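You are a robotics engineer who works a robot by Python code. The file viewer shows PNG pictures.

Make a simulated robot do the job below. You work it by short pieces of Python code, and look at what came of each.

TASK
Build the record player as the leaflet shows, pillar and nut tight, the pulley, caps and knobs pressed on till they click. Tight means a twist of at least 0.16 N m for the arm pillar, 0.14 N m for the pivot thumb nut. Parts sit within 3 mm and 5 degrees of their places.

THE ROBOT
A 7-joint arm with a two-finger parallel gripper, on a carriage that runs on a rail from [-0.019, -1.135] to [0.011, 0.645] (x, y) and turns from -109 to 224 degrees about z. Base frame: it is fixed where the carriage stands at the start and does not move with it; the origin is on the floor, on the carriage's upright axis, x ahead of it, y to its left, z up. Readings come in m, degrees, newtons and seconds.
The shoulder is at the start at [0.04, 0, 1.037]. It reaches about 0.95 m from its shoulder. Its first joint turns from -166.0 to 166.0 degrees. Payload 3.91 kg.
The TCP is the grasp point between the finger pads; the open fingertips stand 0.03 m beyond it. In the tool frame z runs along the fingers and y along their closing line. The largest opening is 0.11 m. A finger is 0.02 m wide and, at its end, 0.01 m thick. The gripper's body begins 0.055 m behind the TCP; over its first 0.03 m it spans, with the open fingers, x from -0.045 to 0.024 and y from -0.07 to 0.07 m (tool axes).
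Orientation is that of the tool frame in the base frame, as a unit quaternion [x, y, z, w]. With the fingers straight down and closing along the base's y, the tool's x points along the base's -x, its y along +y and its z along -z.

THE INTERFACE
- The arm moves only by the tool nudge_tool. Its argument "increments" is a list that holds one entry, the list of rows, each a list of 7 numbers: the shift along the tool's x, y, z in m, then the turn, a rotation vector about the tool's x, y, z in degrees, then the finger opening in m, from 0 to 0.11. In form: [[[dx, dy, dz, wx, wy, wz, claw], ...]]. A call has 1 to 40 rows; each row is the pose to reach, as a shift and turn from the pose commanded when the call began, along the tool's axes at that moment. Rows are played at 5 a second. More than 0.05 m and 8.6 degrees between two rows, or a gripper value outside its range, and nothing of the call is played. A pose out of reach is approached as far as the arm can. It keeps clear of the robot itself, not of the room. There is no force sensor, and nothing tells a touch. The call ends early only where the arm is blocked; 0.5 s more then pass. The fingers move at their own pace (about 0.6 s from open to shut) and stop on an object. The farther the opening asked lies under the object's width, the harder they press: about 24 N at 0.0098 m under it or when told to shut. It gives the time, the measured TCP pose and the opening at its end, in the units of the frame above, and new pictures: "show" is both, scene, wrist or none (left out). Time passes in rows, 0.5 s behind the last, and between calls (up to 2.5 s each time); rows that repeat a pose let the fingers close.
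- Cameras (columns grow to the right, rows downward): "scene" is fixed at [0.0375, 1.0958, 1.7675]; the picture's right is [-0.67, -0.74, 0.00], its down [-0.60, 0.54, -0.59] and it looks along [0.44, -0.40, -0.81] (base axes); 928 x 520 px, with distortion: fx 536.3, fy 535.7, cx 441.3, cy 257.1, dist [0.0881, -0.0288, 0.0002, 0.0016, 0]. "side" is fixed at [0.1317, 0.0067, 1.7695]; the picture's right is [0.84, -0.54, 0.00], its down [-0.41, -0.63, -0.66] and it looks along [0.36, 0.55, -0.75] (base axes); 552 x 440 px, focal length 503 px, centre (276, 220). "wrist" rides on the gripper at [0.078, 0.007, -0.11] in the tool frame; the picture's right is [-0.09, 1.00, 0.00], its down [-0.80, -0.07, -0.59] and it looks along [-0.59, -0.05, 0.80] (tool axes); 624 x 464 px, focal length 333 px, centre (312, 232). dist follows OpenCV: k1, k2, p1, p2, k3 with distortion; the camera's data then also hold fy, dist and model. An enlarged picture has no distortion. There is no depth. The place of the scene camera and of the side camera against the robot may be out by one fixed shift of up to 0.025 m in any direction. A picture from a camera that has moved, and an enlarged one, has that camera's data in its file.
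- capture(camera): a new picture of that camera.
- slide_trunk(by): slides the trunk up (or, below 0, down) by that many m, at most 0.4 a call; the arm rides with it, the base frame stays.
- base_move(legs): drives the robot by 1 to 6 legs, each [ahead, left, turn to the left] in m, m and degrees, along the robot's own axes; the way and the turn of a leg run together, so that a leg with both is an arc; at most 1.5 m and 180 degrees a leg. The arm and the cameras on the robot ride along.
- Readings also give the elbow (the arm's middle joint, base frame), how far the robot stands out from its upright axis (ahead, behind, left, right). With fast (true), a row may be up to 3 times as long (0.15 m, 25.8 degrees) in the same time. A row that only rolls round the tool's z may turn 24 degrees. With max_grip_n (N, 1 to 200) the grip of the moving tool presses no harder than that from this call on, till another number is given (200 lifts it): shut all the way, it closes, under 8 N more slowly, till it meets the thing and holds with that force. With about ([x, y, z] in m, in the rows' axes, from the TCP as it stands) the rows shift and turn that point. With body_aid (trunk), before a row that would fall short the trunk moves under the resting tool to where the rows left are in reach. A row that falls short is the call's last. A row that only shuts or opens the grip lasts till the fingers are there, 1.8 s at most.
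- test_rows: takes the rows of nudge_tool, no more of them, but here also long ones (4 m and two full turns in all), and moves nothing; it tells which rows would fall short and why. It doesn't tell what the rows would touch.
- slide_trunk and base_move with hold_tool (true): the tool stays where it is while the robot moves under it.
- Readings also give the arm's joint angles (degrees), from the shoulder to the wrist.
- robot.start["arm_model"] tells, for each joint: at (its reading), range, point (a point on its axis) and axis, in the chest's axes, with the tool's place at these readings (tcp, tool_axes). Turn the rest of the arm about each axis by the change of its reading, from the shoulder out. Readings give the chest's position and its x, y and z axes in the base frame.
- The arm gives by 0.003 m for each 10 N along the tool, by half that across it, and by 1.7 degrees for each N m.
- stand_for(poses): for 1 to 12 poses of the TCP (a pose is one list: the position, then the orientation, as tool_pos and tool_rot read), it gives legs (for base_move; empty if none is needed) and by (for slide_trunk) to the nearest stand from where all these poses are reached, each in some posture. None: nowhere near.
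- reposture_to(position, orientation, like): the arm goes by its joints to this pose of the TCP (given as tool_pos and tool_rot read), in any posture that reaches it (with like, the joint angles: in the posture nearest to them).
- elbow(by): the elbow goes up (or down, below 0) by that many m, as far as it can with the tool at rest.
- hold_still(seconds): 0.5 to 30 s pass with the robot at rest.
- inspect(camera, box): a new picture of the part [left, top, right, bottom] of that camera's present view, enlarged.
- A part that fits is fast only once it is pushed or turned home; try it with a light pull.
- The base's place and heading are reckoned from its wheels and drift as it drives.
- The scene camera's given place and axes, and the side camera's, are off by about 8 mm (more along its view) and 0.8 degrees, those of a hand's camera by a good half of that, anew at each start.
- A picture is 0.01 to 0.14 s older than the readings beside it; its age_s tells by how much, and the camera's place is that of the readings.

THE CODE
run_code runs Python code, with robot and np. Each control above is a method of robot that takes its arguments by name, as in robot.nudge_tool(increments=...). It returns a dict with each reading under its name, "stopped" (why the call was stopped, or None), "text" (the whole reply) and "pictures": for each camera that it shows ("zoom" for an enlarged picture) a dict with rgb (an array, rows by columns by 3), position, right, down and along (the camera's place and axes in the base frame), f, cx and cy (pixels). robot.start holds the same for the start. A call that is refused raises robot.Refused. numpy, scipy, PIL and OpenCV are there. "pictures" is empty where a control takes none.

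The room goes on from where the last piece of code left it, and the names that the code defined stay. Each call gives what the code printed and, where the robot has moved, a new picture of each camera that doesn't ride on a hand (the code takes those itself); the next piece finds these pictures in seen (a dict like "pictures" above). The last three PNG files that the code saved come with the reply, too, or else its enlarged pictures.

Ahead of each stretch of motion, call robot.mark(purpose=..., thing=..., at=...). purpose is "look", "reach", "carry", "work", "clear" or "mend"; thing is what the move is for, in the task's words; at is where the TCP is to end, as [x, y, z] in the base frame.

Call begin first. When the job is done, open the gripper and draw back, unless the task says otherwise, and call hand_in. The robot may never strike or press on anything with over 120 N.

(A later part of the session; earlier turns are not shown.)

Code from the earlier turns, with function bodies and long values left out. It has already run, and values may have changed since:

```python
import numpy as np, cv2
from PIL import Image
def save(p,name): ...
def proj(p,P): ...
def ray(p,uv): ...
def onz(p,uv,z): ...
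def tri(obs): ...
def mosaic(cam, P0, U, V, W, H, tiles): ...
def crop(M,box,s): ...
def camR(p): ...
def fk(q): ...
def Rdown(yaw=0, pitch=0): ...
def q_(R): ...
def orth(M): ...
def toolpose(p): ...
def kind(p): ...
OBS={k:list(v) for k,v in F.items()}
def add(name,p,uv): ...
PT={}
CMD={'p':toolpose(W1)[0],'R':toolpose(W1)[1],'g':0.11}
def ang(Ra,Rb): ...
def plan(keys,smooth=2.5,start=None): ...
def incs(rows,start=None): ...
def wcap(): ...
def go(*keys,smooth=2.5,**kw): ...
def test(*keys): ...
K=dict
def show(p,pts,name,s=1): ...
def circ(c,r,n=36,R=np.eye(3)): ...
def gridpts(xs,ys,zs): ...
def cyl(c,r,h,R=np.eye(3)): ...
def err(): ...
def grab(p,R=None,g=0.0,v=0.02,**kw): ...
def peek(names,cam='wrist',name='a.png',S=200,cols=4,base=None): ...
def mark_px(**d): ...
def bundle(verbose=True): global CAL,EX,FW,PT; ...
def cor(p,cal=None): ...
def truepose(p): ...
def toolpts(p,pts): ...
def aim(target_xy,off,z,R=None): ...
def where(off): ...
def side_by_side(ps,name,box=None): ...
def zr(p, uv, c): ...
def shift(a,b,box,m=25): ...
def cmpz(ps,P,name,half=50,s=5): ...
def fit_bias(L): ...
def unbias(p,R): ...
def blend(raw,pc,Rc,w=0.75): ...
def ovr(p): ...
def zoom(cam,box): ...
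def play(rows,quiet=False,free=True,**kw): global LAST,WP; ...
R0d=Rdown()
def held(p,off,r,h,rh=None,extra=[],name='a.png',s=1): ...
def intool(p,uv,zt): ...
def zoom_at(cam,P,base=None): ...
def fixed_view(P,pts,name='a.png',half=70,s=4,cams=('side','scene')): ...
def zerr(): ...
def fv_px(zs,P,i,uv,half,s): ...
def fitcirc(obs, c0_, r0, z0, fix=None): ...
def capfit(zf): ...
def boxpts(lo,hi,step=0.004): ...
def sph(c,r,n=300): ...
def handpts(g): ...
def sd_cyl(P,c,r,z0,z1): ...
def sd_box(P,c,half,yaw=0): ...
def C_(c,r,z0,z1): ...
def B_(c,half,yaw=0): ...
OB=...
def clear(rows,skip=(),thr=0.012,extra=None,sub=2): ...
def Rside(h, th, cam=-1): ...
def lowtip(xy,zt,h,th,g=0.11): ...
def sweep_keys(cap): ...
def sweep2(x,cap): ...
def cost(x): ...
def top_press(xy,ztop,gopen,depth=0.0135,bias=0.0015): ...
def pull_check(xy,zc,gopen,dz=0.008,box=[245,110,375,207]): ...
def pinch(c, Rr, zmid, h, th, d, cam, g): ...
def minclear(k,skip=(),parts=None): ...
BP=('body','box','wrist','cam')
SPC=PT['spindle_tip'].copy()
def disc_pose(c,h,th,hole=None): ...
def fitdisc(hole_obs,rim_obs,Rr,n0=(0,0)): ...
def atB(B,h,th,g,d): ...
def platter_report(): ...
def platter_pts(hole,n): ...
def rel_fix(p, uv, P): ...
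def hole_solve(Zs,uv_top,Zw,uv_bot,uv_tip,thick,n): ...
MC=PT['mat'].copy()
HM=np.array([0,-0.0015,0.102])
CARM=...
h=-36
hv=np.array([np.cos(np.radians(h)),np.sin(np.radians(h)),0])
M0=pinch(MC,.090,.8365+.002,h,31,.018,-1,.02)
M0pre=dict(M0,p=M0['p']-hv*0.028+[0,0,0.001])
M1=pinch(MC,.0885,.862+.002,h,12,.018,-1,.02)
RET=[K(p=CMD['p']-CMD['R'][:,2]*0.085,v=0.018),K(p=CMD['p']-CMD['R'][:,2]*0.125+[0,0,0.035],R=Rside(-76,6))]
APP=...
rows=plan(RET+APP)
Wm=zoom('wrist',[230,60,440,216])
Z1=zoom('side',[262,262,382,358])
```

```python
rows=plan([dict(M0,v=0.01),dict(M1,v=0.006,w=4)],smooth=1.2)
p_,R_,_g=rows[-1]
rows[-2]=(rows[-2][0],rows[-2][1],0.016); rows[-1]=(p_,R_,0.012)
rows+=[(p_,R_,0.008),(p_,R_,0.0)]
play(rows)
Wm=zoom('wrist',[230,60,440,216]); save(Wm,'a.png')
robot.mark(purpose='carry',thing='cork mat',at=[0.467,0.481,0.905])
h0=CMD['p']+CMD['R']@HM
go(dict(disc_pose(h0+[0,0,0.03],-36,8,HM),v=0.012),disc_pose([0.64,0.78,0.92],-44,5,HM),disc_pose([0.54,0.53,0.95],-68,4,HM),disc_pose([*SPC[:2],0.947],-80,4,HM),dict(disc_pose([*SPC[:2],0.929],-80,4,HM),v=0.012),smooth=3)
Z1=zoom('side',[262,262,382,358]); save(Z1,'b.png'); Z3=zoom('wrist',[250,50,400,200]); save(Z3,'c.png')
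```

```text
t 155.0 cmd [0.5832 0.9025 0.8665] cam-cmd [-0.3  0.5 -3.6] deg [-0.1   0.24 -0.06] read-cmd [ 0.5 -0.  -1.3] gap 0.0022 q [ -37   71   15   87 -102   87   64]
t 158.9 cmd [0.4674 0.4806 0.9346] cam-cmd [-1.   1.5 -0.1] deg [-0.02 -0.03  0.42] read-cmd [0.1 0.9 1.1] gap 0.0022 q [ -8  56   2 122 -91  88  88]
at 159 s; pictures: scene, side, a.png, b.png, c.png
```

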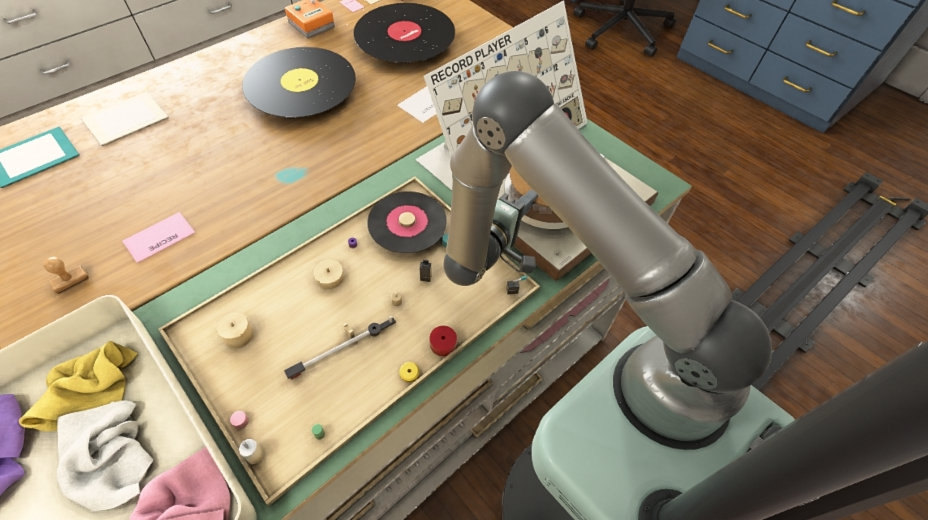

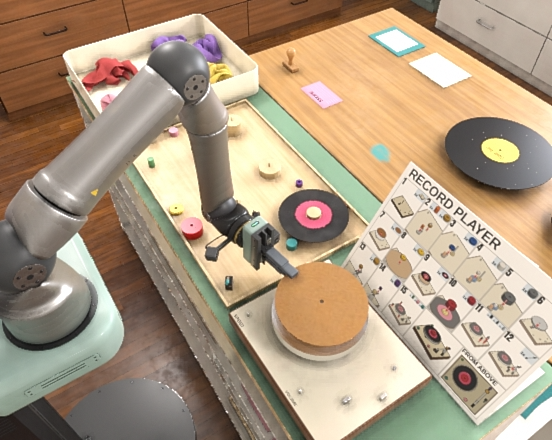

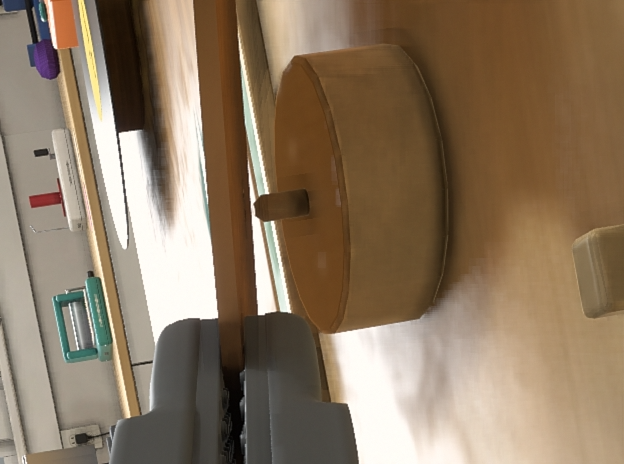

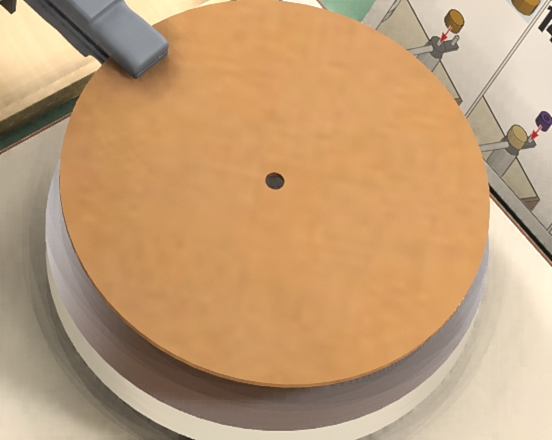

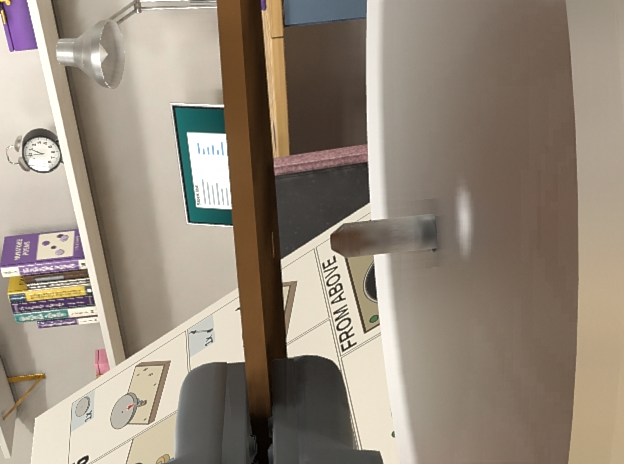

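```python
Z4=zoom('wrist',[285,90,389,167]); im=Z4['rgb'][:, 60:400].astype(float); Image.fromarray(np.clip((im/255)**0.6*255,0,255).astype(np.uint8)).resize((680,928),Image.BICUBIC).save('a.png')
```

```text
at 159 s; pictures: a.png
```

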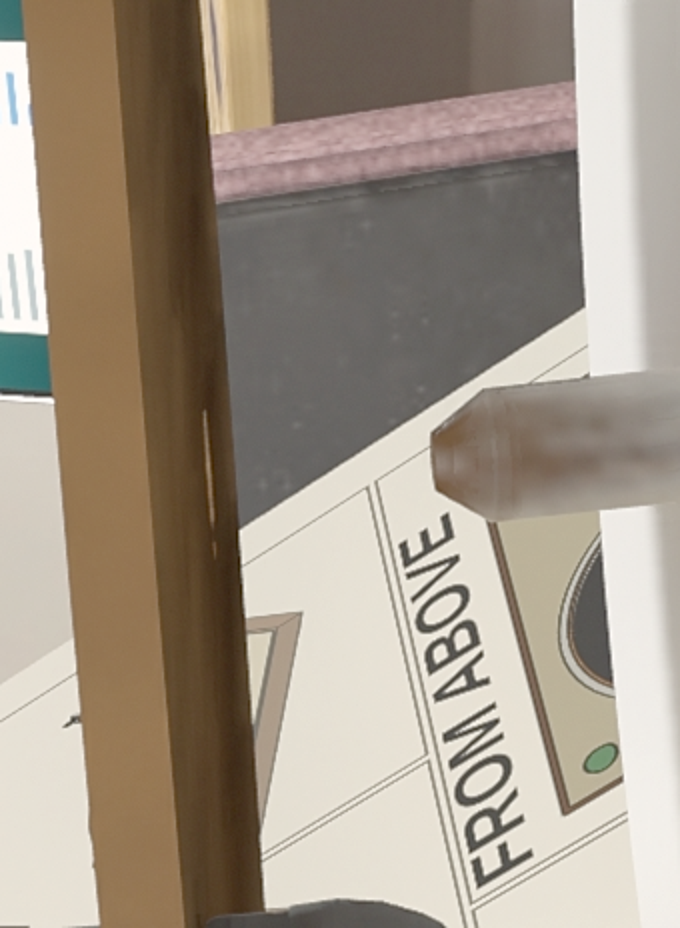

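```python
n=-CMD['R'][:,1]
X=hole_solve(Z1,(274.7,180.7),Z4,(60+210/2-.25,484/2-.25),(60+432/2-.25,461/2-.25),0.003,n)
e=X-n*0.0015-SPC; ez=X[2]-(CMD['p']+CMD['R']@HM)[2]; print(e,ez)
if np.linalg.norm(e[:2])<0.005:
    hx=SPC[:2]-e[:2]
    k=disc_pose([*hx,0.9008-ez],-80,4,HM); clear([(k['p']+[0,0,ez],k['R'],0.0022)])
    go(dict(disc_pose([*hx,0.918-ez],-80,4,HM),v=0.006),dict(k,v=0.004),smooth=1.2,free=False)
    Z1=zoom('side',[262,262,382,358]); save(Z1,'b.png'); Z3=zoom('wrist',[230,50,400,230]); save(Z3,'c.png')
```

```text
hole top [0.4855 0.3794 0.927 ] miss [0.09 0.09] bottom - spindle mm [ 0.4 -0.7 12.3]
[ 0.0005 -0.0008  0.0138] -0.001995702331497373
f+/platter2 0.7@0 | rows 1
t 160.8 cmd [0.4669 0.4814 0.9084] cam-cmd [-0.2  1.4 -0.8] deg [-0.34  0.22  0.11] read-cmd [0.7 0.8 0.6] gap 0.0022 q [ -8  60   2 120 -91  88  90]
at 161 s; pictures: scene, side, b.png, c.png
```

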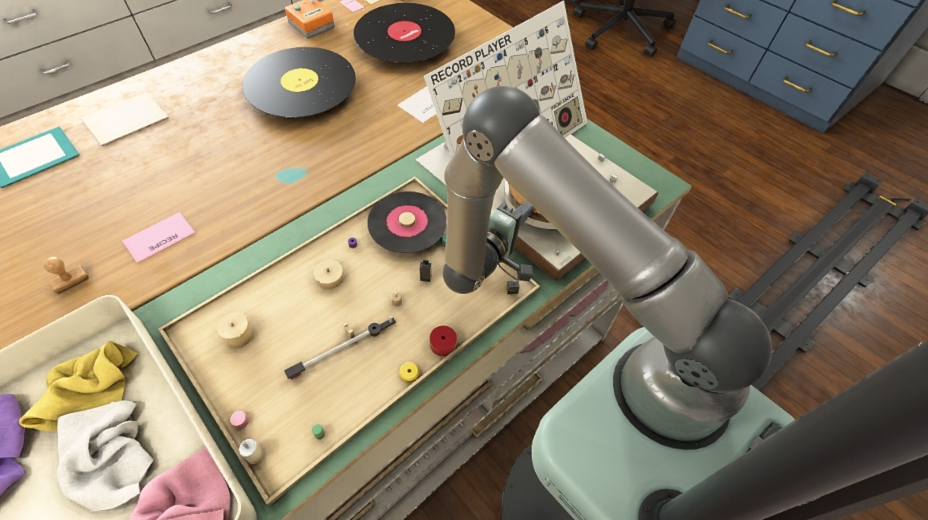

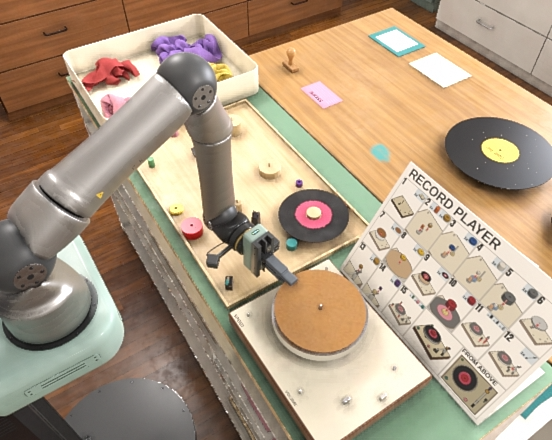

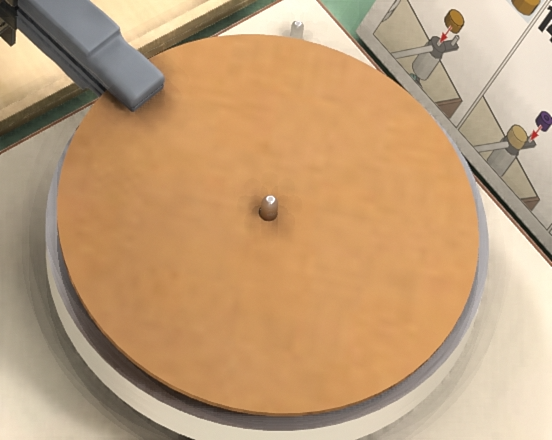

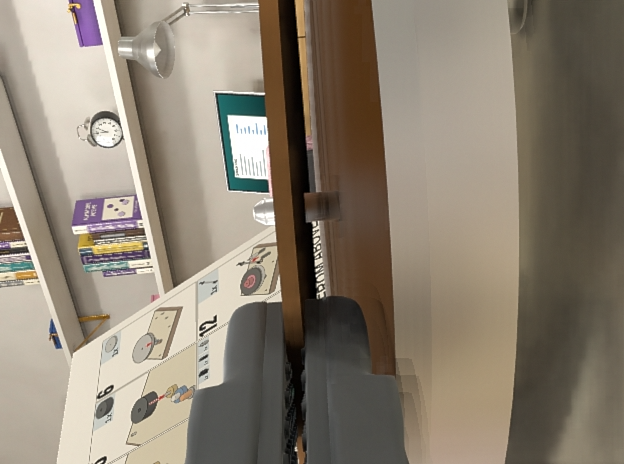

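```python
for k in ('mat',): OB.pop(k)
OB['mat2']=C_(SPC,.0902,.8897,.8929)
hv=np.array([np.cos(np.radians(-80)),np.sin(np.radians(-80)),0])
robot.mark(purpose='clear',thing='cork mat',at=[float(x) for x in CMD['p']-hv*0.04])
p0=CMD['p'].copy()
rows=[(p0+[0,0,0.003],CMD['R'],0.009)]*2+plan([K(p=p0+[0,0,0.003]-hv*0.035,v=0.009)],smooth=1.2,start=K(p=p0+[0,0,0.003],R=CMD['R'],g=0.009))
play(rows,quiet=True)
yx,yy=PT['yellow'][:2]
robot.mark(purpose='reach',thing='yellow record adapter',at=[yx,yy,0.837])
rows=plan([K(p=[0.44,0.62,0.95],R=Rside(-84,40),g=0.052),K(p=[yx,yy-0.02,0.915],R=R0d),K(p=[yx,yy,0.885]),K(p=[yx,yy,0.8372],v=0.016)]); clear(rows)
play(rows+[(rows[-1][0],R0d,0.0)])
Z0=zoom('side',[262,262,382,358]); show(Z0,[(circ([*SPC[:2],.8929],.090,120),(255,0,0))],'b.png')
robot.mark(purpose='carry',thing='yellow record adapter',at=[SPC[0],SPC[1],0.925])
go(K(p=[yx,yy,0.88],v=0.03),K(p=[yx+.01,yy-0.09,0.96]),K(p=[SPC[0],SPC[1]+0.04,0.975]),K(p=[SPC[0],SPC[1],0.962],v=0.025))
Wa=zoom('wrist',[225,90,395,216]); held(Wa,[0,0,0.0225],0.0185,0.01,0.004,s=1.3)
c=where([0,0,0.0225]); Pc=c-[0,0,.015]; zs=fixed_view(Pc,[(circ(c,.004,12),(0,0,255)),(PT['spindle_tip'],(255,0,0))],'c.png',half=100,s=3)
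```

```text
f+/floor 2.7@17; f-/floor 2.7@17; f+/counter 7.2@17; f-/counter 7.2@17; f+/yellow 7.4@16; f-/yellow 7.6@16; f+/rimF 10.8@16; f-/rimF 11.9@16 | rows 18
t 167.3 cmd [0.3885 0.8546 0.8372] cam-cmd [-0.2 -0.4 -0.1] deg [-0.18  0.05  0.1 ] read-cmd [ 0.2  0.5 -0.9] gap 0.0356 q [ -7  49  32 123 -62  27  88]
t 171.2 cmd [0.485  0.3803 0.962 ] cam-cmd [ 0.5  0.6 -1.9] deg [-0.12  0.05  0.09] read-cmd [ 1.8 -0.3 -1. ] gap 0.0356 q [ 65  44  49 108 -44  49   7]
at 171 s; pictures: scene, side, b.png, a.png, c.png
```

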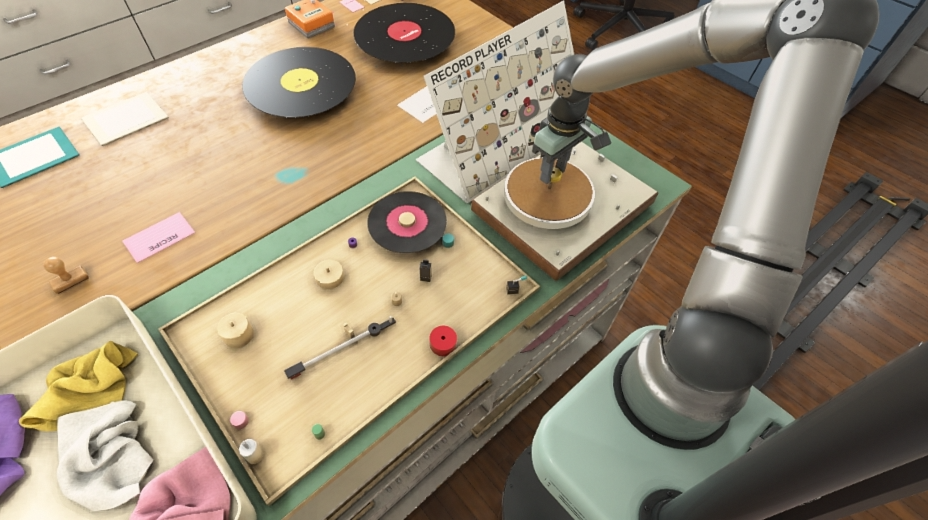

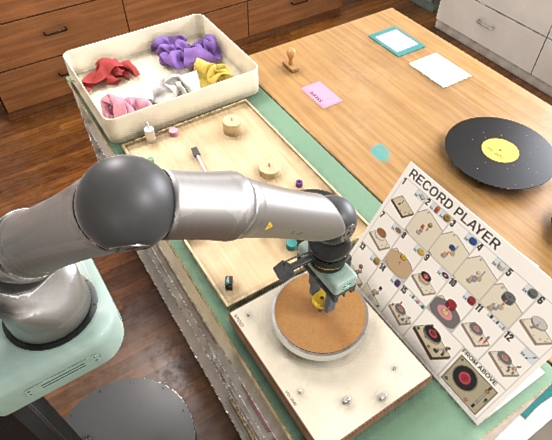

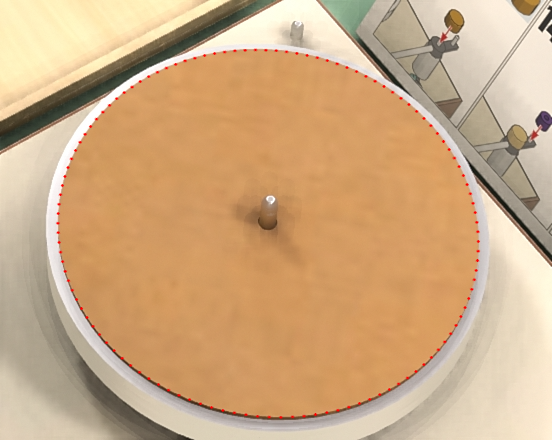

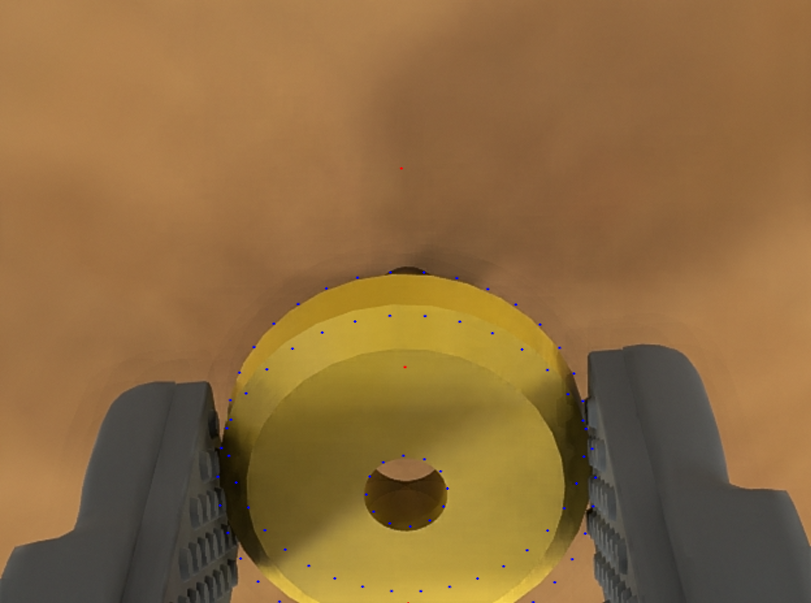

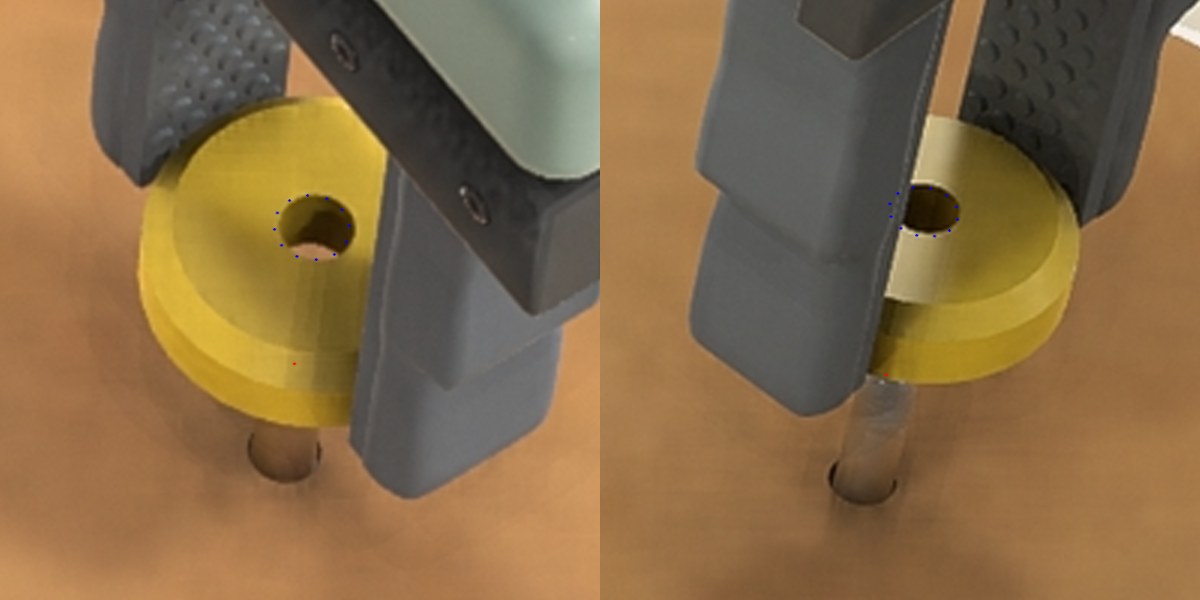

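```python
X,res=tri([(cor(zs[0]),fv_px(zs,Pc,0,(316.5,227),100,3)),(cor(zs[1]),fv_px(zs,Pc,1,(925,208),100,3))]); print(X,res)
Sfix=tri([(cor(p),uv) for p,uv in OBS['spindle_tip'][:2]])[0]
d=Sfix-X; print(d)
def thread_down(d,zb,ztip,zseat,v=0.008):
    p=CMD['p']+[d[0],d[1],0]
    go(K(p=p-[0,0,zb-(ztip+0.003)],v=0.01),K(p=p-[0,0,zb-(ztip-0.006)],v=0.004),K(p=p-[0,0,zb-zseat],v=v),smooth=1.5,free=False)
if np.linalg.norm(d[:2])<0.004:
    thread_down(d,X[2]-0.010,SPC[2],0.8932)
    save(zoom('wrist',[225,90,395,236]),'a.png')
```

```text
[0.4854 0.38   0.9392] [np.float64(0.0001122075926458501), np.float64(0.00011220759264597359)]
[-0.0003  0.0002 -0.0276]
t 172.9 cmd [0.4847 0.3805 0.926 ] cam-cmd [ 1.6 -1.  -0.7] deg [-0.27  0.07  0.1 ] read-cmd [ 0.6 -0.4  0.4] gap 0.0356 q [ 63  48  46 108 -48  46   9]
at 173 s; pictures: scene, side, a.png
```

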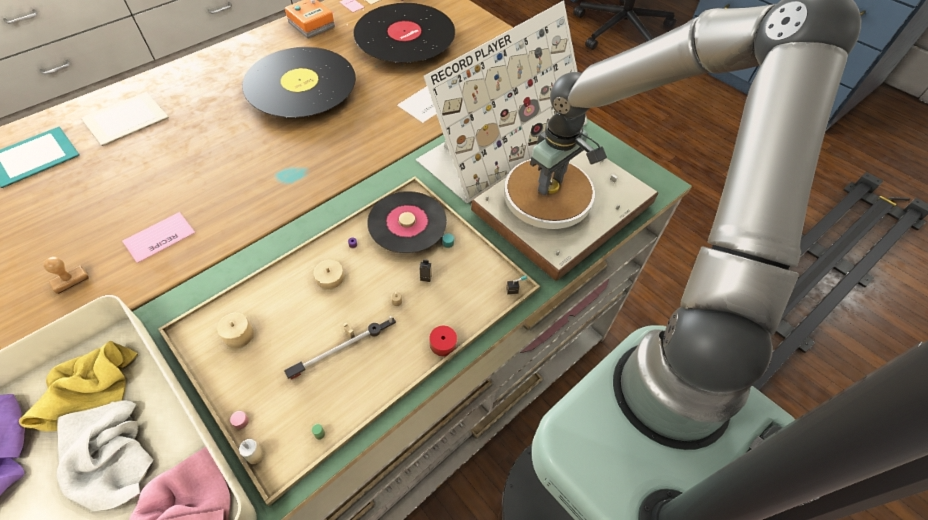

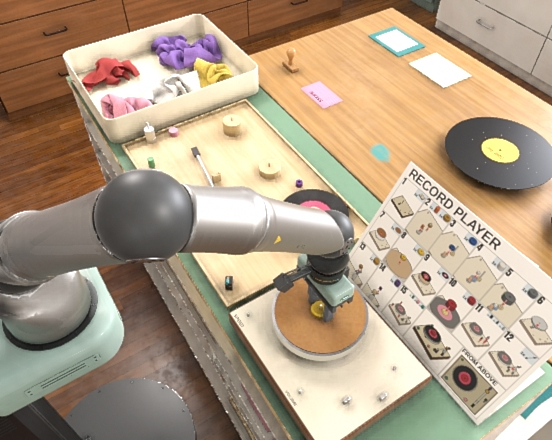

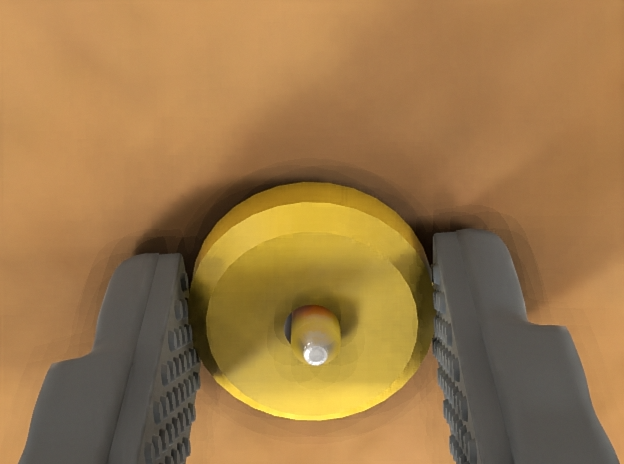

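```python
OB.pop('yellow'); OB['adapter']=C_(SPC,.0185,.8929,.903); OB['nut']=C_([.715,.667],.016,.8,.819)
RC=np.array([0.6598,0.6363,0.827])
for h in (-76,-70,-64,-58,-52):
    a=pinch(RC,.0875,.8355,h,25,.018,-1,.02); hv=np.array([np.cos(np.radians(h)),np.sin(np.radians(h)),0])
    b=pinch(RC,.086,.854,h,11,.018,-1,.02)
    print(h,minclear(dict(a,p=a['p']-hv*0.026),parts=BP),'|',minclear(a,parts=BP),'|',minclear(b,parts=BP),'|',minclear(a,parts=['f+'],skip=['record']))
h=-64; hv=np.array([np.cos(np.radians(h)),np.sin(np.radians(h)),0])
Q0=pinch(RC,.0875,.8355+.0018,h,25,.018,-1,.02); Q0pre=dict(Q0,p=Q0['p']-hv*0.028+[0,0,0.001]); Q1=pinch(RC,.086,.854+.0018,h,11,.018,-1,.02)
APP=[K(g=0.05,hold=1.2),K(p=CMD['p']+[0,0,0.035],v=0.03),K(p=[0.52,0.52,0.975],R=Rside(-80,65)),K(p=[0.585,0.72,0.93],R=Rside(h,32),g=0.02),K(p=Q0pre['p']+[0,0,0.035],R=Rside(h,25),v=0.035),dict(Q0pre,v=0.014)]
rows=plan(APP); clear(rows[3:],skip=['spindle','adapter'])
HR=np.array([0,-0.001,0.0995])
test(*APP,Q0,Q1,disc_pose([0.655,0.63,0.90],h,6,HR),disc_pose([*SPC[:2],0.935],-80,4,HR))
```

```text
-76 2 body/mstand | 3 body/mstand | 2 body/mstand | 5 f+/floor
-70 11 body/floor | 11 body/floor | 10 body/floor | 5 f+/floor
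-64 11 body/floor | 11 body/floor | 10 body/floor | 5 f+/floor
-58 4 body/post | 4 body/post | 4 body/post | 5 f+/floor
-52 -9 body/post | -3 body/post | -6 body/post | 5 f+/floor
f+/floor 7.6@14 | rows 15
29 every row is in reach
at 173 s; pictures: scene, side
```

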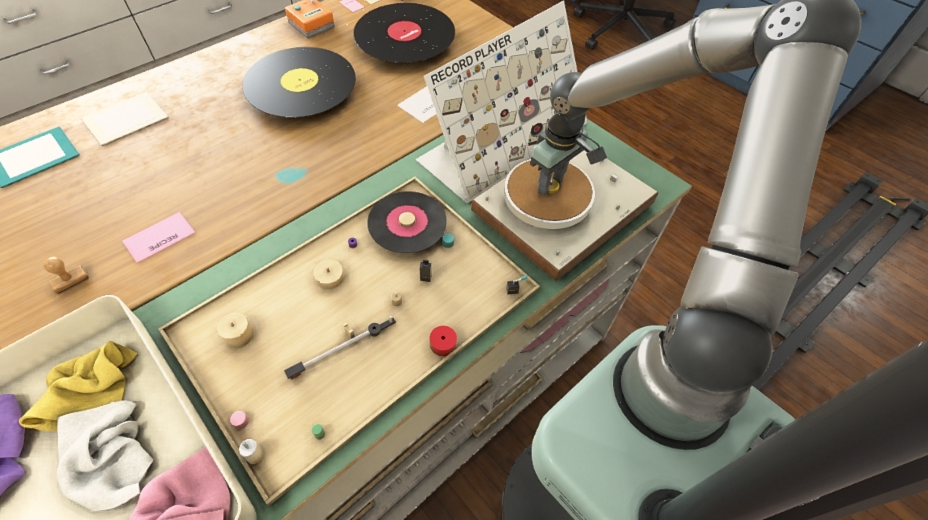

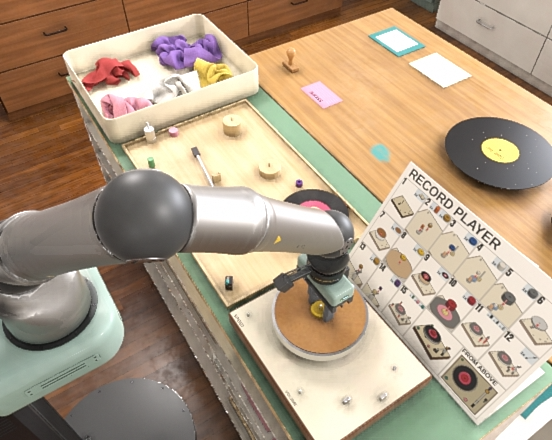

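```python
h=-66; hv=np.array([np.cos(np.radians(h)),np.sin(np.radians(h)),0])
Q0=pinch(RC,.0875,.8355+.0018,h,25,.018,-1,.02); Q0pre=dict(Q0,p=Q0['p']-hv*0.028+[0,0,0.001]); Q1=pinch(RC,.086,.854+.0018,h,11,.018,-1,.02)
robot.mark(purpose='clear',thing='yellow record adapter',at=[0.485,0.38,0.96])
go(K(g=0.05,hold=1.2),K(p=CMD['p']+[0,0,0.025],v=0.03),smooth=1.2,quiet=True)
robot.mark(purpose='reach',thing='record',at=[float(x) for x in Q0['p']])
go(K(p=[0.515,0.50,0.975],R=Rside(-80,65)),K(p=[0.59,0.72,0.93],R=Rside(h,32),g=0.02),K(p=Q0pre['p']+[0,0,0.035],R=Rside(h,25),v=0.035),dict(Q0pre,v=0.014))
Wm=zoom('wrist',[230,60,440,216])
show(Wm,[(circ([*RC[:2],.826],.0875,360),(0,255,0)),(circ([*RC[:2],.828],.0875,360),(255,0,0))],'a.png')
```

```text
t 178.2 cmd [0.6084 0.7517 0.8434] cam-cmd [-0.3 -0.4 -0.9] deg [-0.13  0.17 -0.12] read-cmd [ 0.  -1.2  1.4] gap 0.0198 q [-16  72  25  83 -90  88  63]
at 178 s; pictures: scene, side, a.png
```

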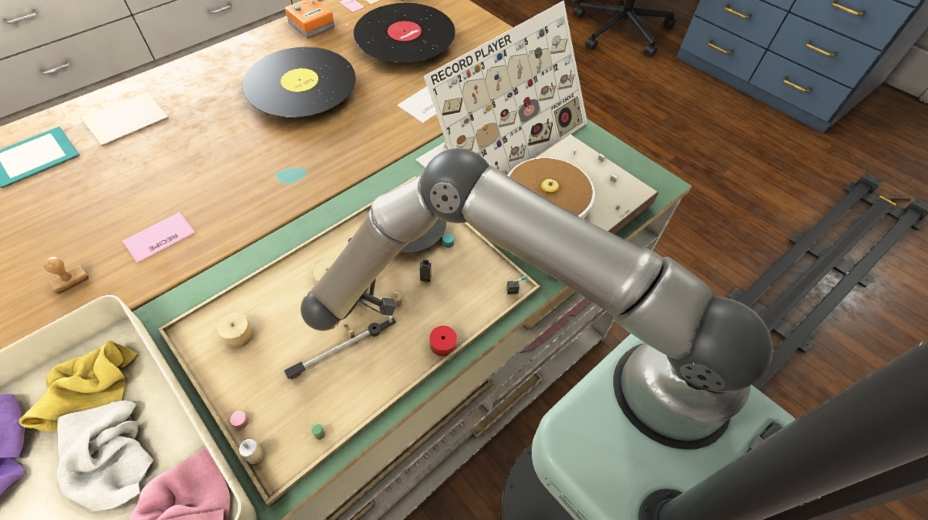

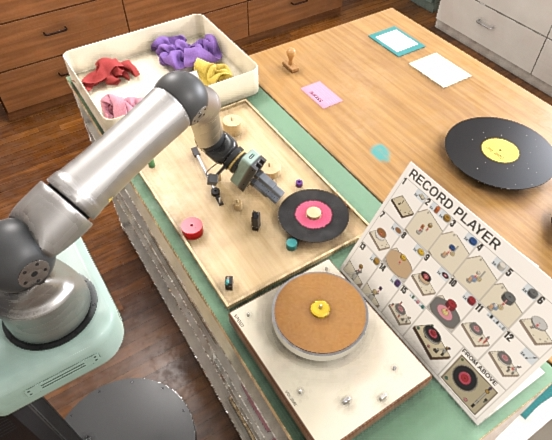

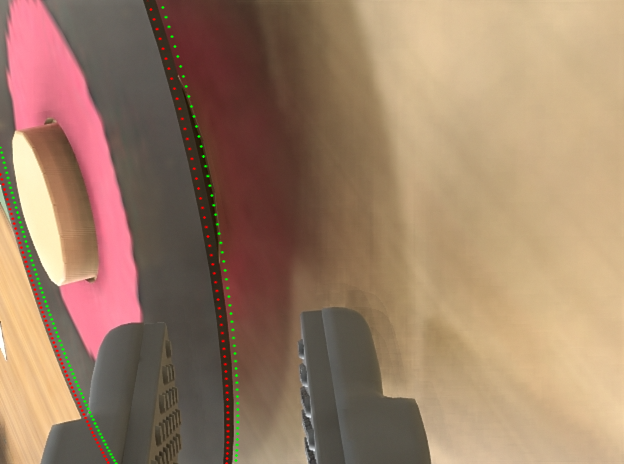

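```python
rows=plan([dict(Q0,p=Q0['p']-[0,0,.0008],v=0.01),dict(Q1,v=0.006,w=4)],smooth=1.2)
p_,R_,_g=rows[-1]
rows[-2]=(rows[-2][0],rows[-2][1],0.016); rows[-1]=(p_,R_,0.012)
rows+=[(p_,R_,0.007),(p_,R_,0.0)]
play(rows)
Wm=zoom('wrist',[230,40,440,216]); save(Wm,'a.png')
robot.mark(purpose='carry',thing='record',at=[0.467,0.479,0.908])
h0=CMD['p']+CMD['R']@HR
rows=plan([dict(disc_pose(h0+[0,0,0.03],h,8,HR),v=0.01),disc_pose([0.63,0.62,0.925],h-2,5,HR),disc_pose([0.54,0.50,0.95],-75,4,HR),disc_pose([*SPC[:2],0.947],-80,4,HR),dict(disc_pose([*SPC[:2],0.929],-80,4,HR),v=0.012)],smooth=3)
clear(rows[3:],skip=['record'],extra={'disc':platter_pts(HR,np.array([0,-1.,0]))[:90]},thr=0.02)
play(rows)
Z1=zoom('side',[262,262,382,358]); save(Z1,'b.png'); Z3=zoom('wrist',[265,70,400,170]); im=Z3['rgb'].astype(float); Image.fromarray(np.clip((im/255)**0.6*255,0,255).astype(np.uint8)).save('c.png')
```

```text
t 181.1 cmd [0.62   0.7256 0.8581] cam-cmd [ 0.3  2.3 -1.2] deg [0.01 0.22 0.28] read-cmd [ 0.3 -0.1  0.1] gap 0.0014 q [-19  75  18  81 -93  96  64]
all clear | rows 12
t 184.5 cmd [0.4678 0.4781 0.9349] cam-cmd [1.3 1.  0.3] deg [-0.1   0.21 -0.07] read-cmd [1.7 0.1 0.4] gap 0.0014 q [ -4  56   5 122 -93  90  87]
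at 184 s; pictures: scene, side, a.png, b.png, c.png
```

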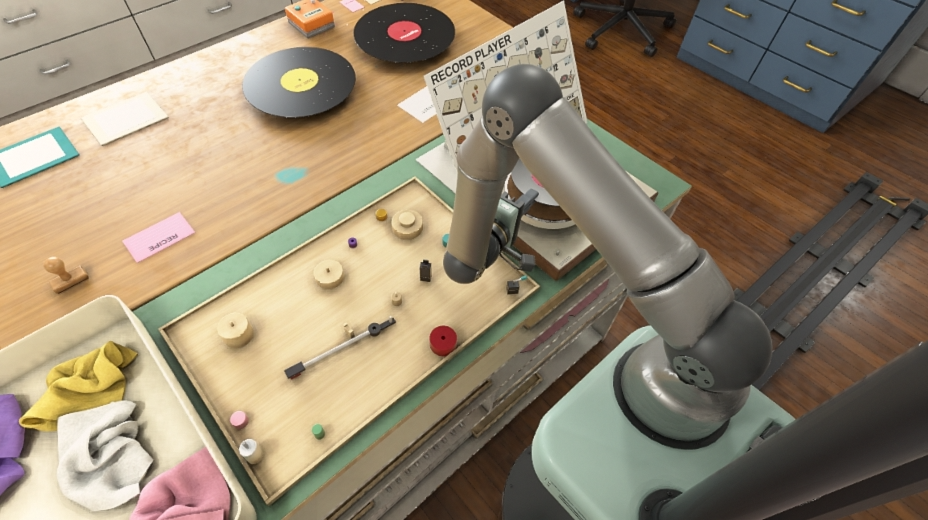

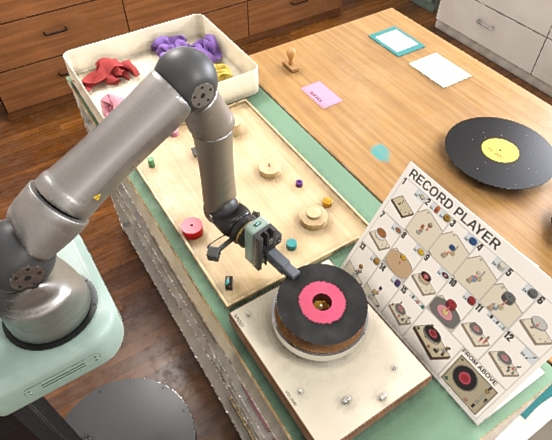

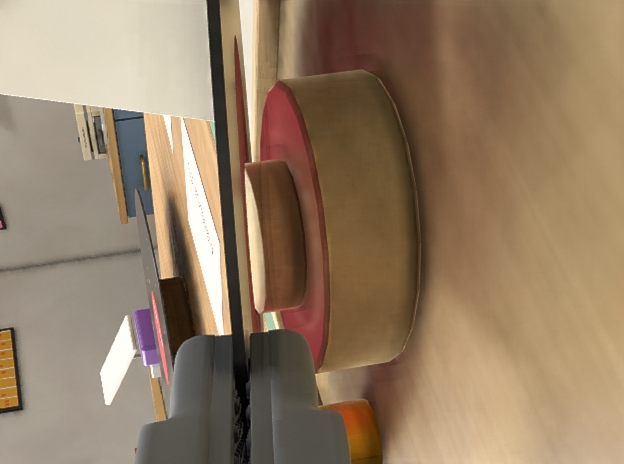

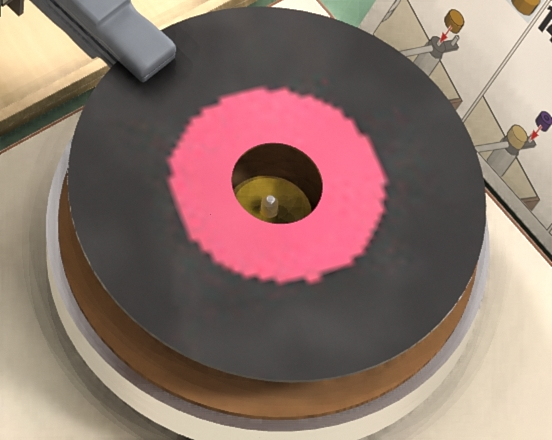

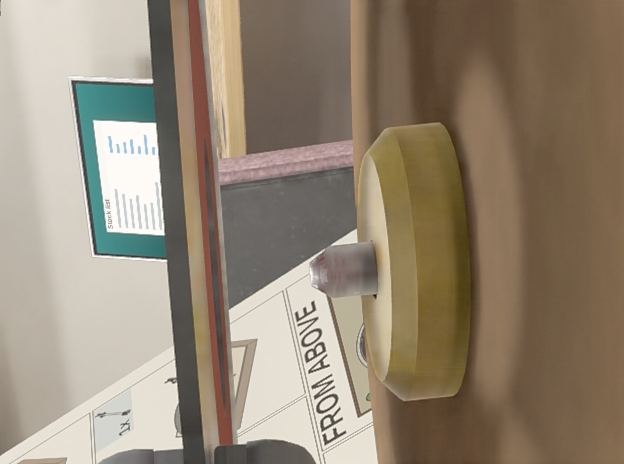

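```python
n=-CMD['R'][:,1]
X=hole_solve(Z1,(277.5,183.3),Z3,(215,278),(310,272),0.002,n)
e=X-SPC; ez=X[2]-(CMD['p']+CMD['R']@HR)[2]; print(e,ez)
if np.linalg.norm(e[:2])<0.006:
    hx=SPC[:2]-e[:2]
    k=disc_pose([*hx,0.9018-ez],-80,4.4,HR); clear([(k['p']+[0,0,ez*0.6],k['R'],0.0014)])
    go(dict(disc_pose([*hx,0.912-ez],-80,4.4,HR),v=0.007),dict(k,v=0.004),smooth=1.2,free=False)
    Z1=zoom('side',[262,262,382,358]); save(Z1,'b.png'); Z3=zoom('wrist',[250,60,400,210]); save(Z3,'c.png')
```

```text
hole top [0.4858 0.3778 0.9271] miss [0.01 0.01] bottom - spindle mm [ 0.7 -2.4 13.4]
[ 0.0008 -0.0025  0.0153] -0.0019463655046569883
f+/mat2 2.8@0; f+/platter2 3.2@0 | rows 1
t 186.1 cmd [0.467  0.4806 0.9104] cam-cmd [-0.2  0.4 -0.8] deg [-0.03  0.05  0.  ] read-cmd [0.4 0.4 0.7] gap 0.0014 q [ -5  60   5 120 -93  90  90]
at 186 s; pictures: scene, side, b.png, c.png
```

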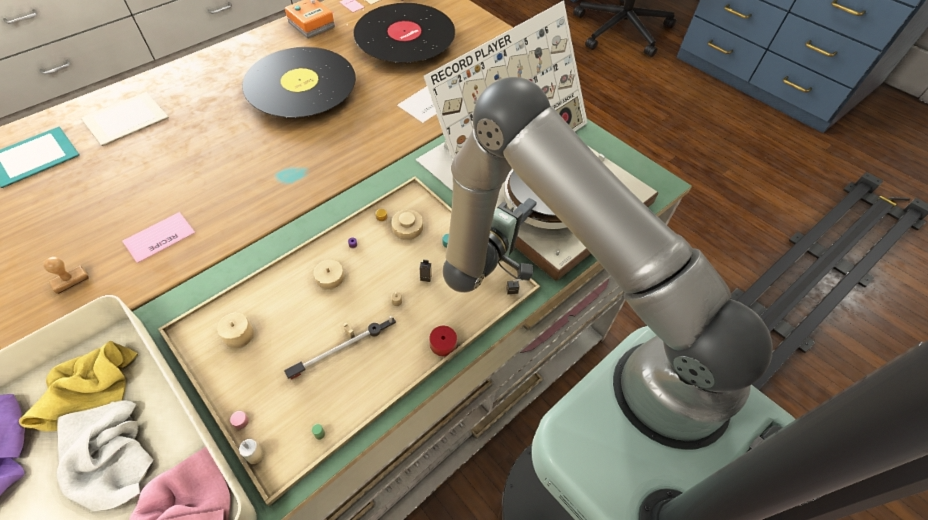

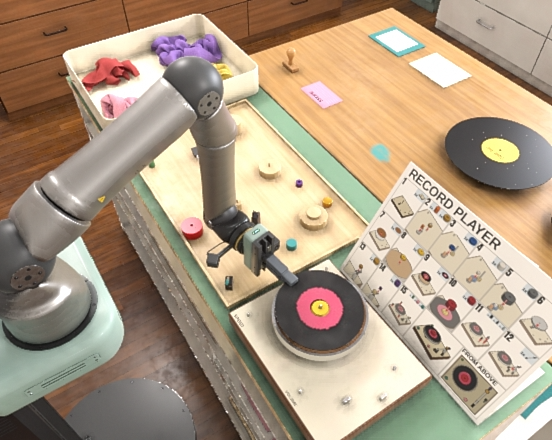

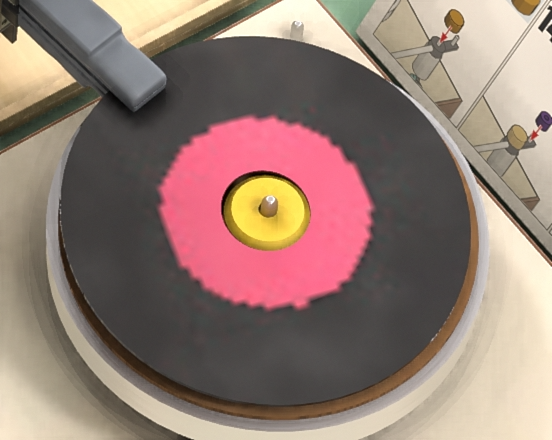

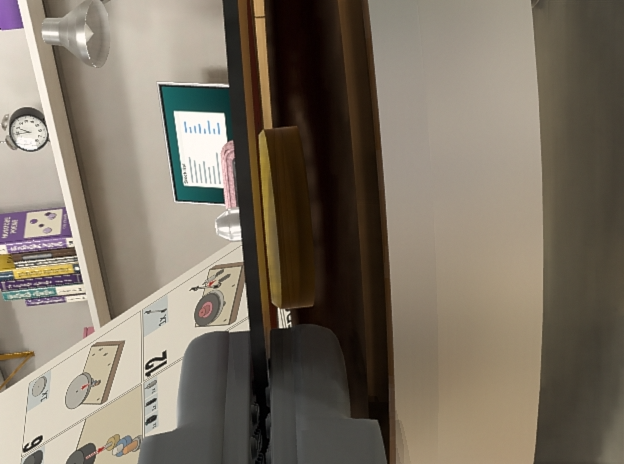

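```python
hv=np.array([np.cos(np.radians(-80)),np.sin(np.radians(-80)),0])
robot.mark(purpose='clear',thing='record',at=[float(x) for x in CMD['p']-hv*0.04])
p0=CMD['p'].copy()
rows=[(p0+[0,0,0.0008],CMD['R'],0.007)]*2+plan([K(p=p0+[0,0,0.0008]-hv*0.035,v=0.007)],smooth=1.2,start=K(p=p0+[0,0,0.0008],R=CMD['R'],g=0.007))
play(rows)
Z1=zoom('side',[262,262,382,358]); show(Z1,[(circ([*SPC[:2],.8949],.0875,120),(255,0,0))],'b.png'); Z3=zoom('wrist',[270,20,440,190]); save(Z3,'c.png')
```

```text
t 188.3 cmd [0.461  0.515  0.9112] cam-cmd [ 0.7  1.6 -2.4] deg [-0.07 -0.01  0.05] read-cmd [ 0.1 -0.6 -0.9] gap 0.0067 q [ -8  60   7 120 -89  92  90]
at 188 s; pictures: scene, side, b.png, c.png
```

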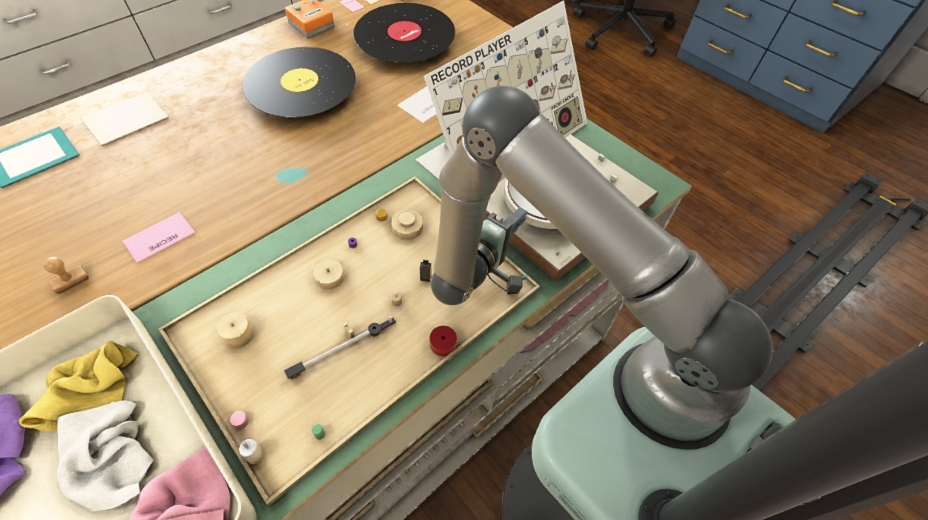

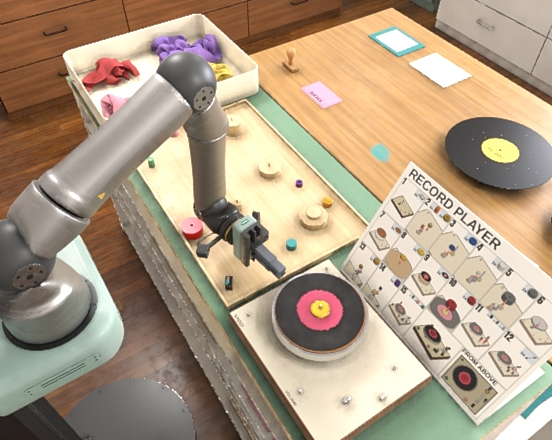

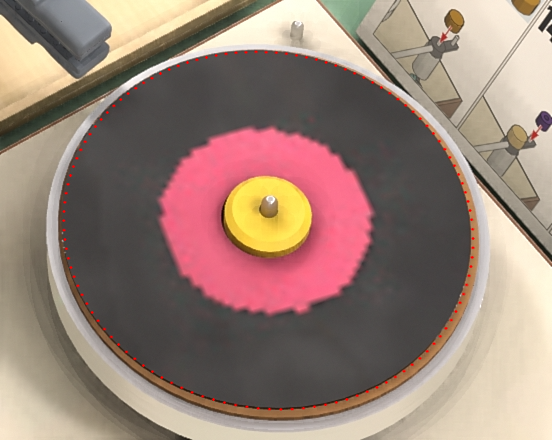

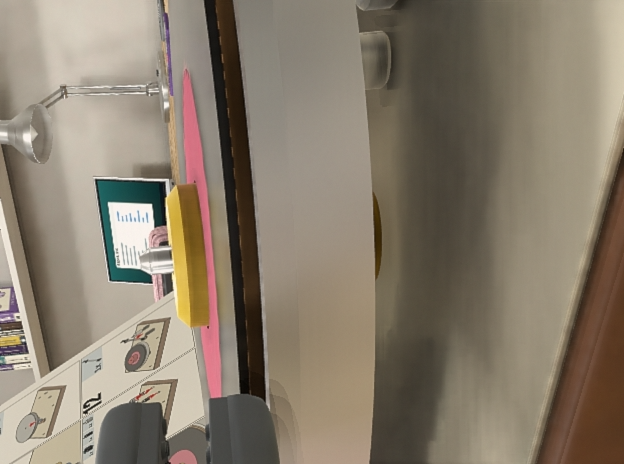

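```python
OB.pop('record'); OB['rec2']=C_(SPC,.0885,.8929,.895)
rx,ry=PT['red'][:2]
robot.mark(purpose='reach',thing='red record weight',at=[rx,ry,0.843])
rows=plan([K(p=[0.44,0.62,0.95],R=Rside(-84,40),g=0.072),K(p=[rx,ry-0.01,0.925],R=R0d),K(p=[rx,ry,0.895]),K(p=[rx,ry,0.843],v=0.018)]); clear(rows)
play(rows+[(rows[-1][0],R0d,0.0)])
robot.mark(purpose='carry',thing='red record weight',at=[SPC[0],SPC[1],0.941])
go(K(p=[rx+.003,ry,0.89],v=0.03),K(p=[rx+.015,ry-0.08,0.97]),K(p=[SPC[0],SPC[1]+0.04,0.982]),K(p=[SPC[0],SPC[1],0.97],v=0.025))
c=where([0,0,0.013]); Pc=c-[0,0,.02]; zs=fixed_view(Pc,[(cyl(c,.0265,.026),(0,0,255)),(circ(c,.004,12),(0,0,255)),(PT['spindle_tip'],(255,0,0))],'c.png',half=150,s=2)
```

```text
f+/floor 8.5@17; f-/floor 8.5@17; f+/red 9.4@15; f-/red 9.6@15 | rows 18
t 193.0 cmd [0.3914 0.7681 0.843 ] cam-cmd [-0.6 -1.9  1.6] deg [-0.23  0.16  0.16] read-cmd [ 0.3 -0.1 -0.1] gap 0.0518 q [  6  46  33 130 -68  25  85]
t 196.5 cmd [0.485  0.3803 0.97  ] cam-cmd [-0.   0.5  0.2] deg [-0.13  0.11  0.15] read-cmd [-2.4  2.5  0. ] gap 0.0518 q [ 67  45  53 108 -46  52   8]
at 197 s; pictures: scene, side, c.png
```

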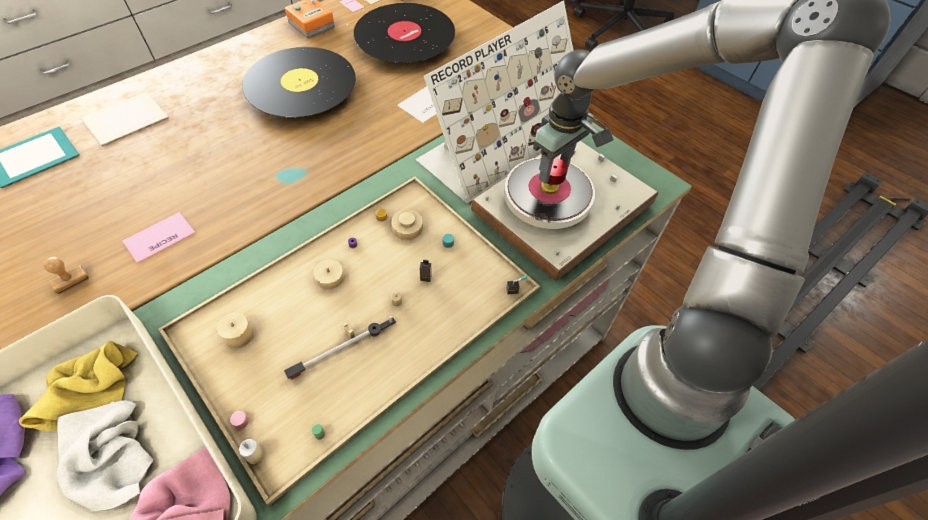

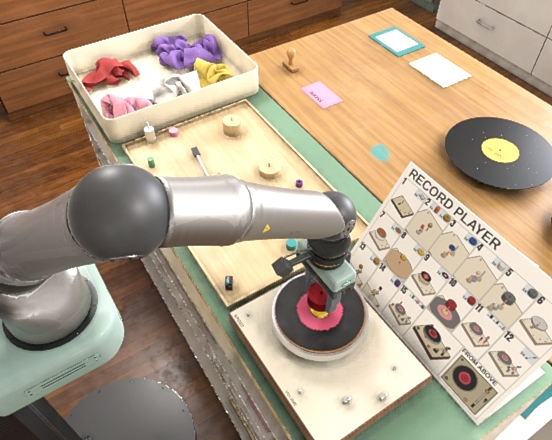

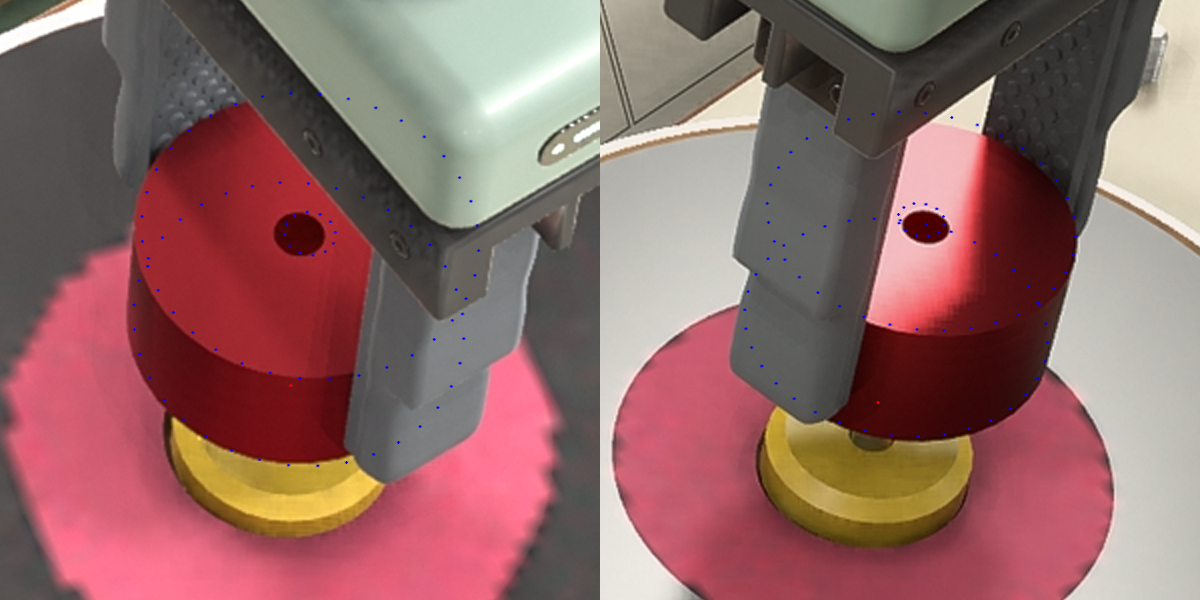

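```python
X,res=tri([(cor(zs[0]),fv_px(zs,Pc,0,(299.5,234),150,2)),(cor(zs[1]),fv_px(zs,Pc,1,(925.5,226.5),150,2))]); print(X,res)
d=Sfix-X; print(d)
if np.linalg.norm(d[:2])<0.004:
    thread_down(d,X[2]-0.0255,SPC[2],0.9012,v=0.004)
    Pc=np.array([*SPC[:2],0.912]); zs=fixed_view(Pc,[(circ([*SPC[:2],0.9285],.004,12),(0,0,255))],'c.png',half=120,s=2)
```

```text
[0.4835 0.3811 0.957 ] [np.float64(0.00012604579843634344), np.float64(0.0001260457984364478)]
[ 0.0016 -0.0008 -0.0454]
t 198.3 cmd [0.4866 0.3794 0.9397] cam-cmd [0.4 1.9 0.5] deg [-0.08  0.16  0.13] read-cmd [-0.8  1.4  1. ] gap 0.0518 q [ 65  48  50 108 -48  49  10]
at 198 s; pictures: scene, side, c.png
```

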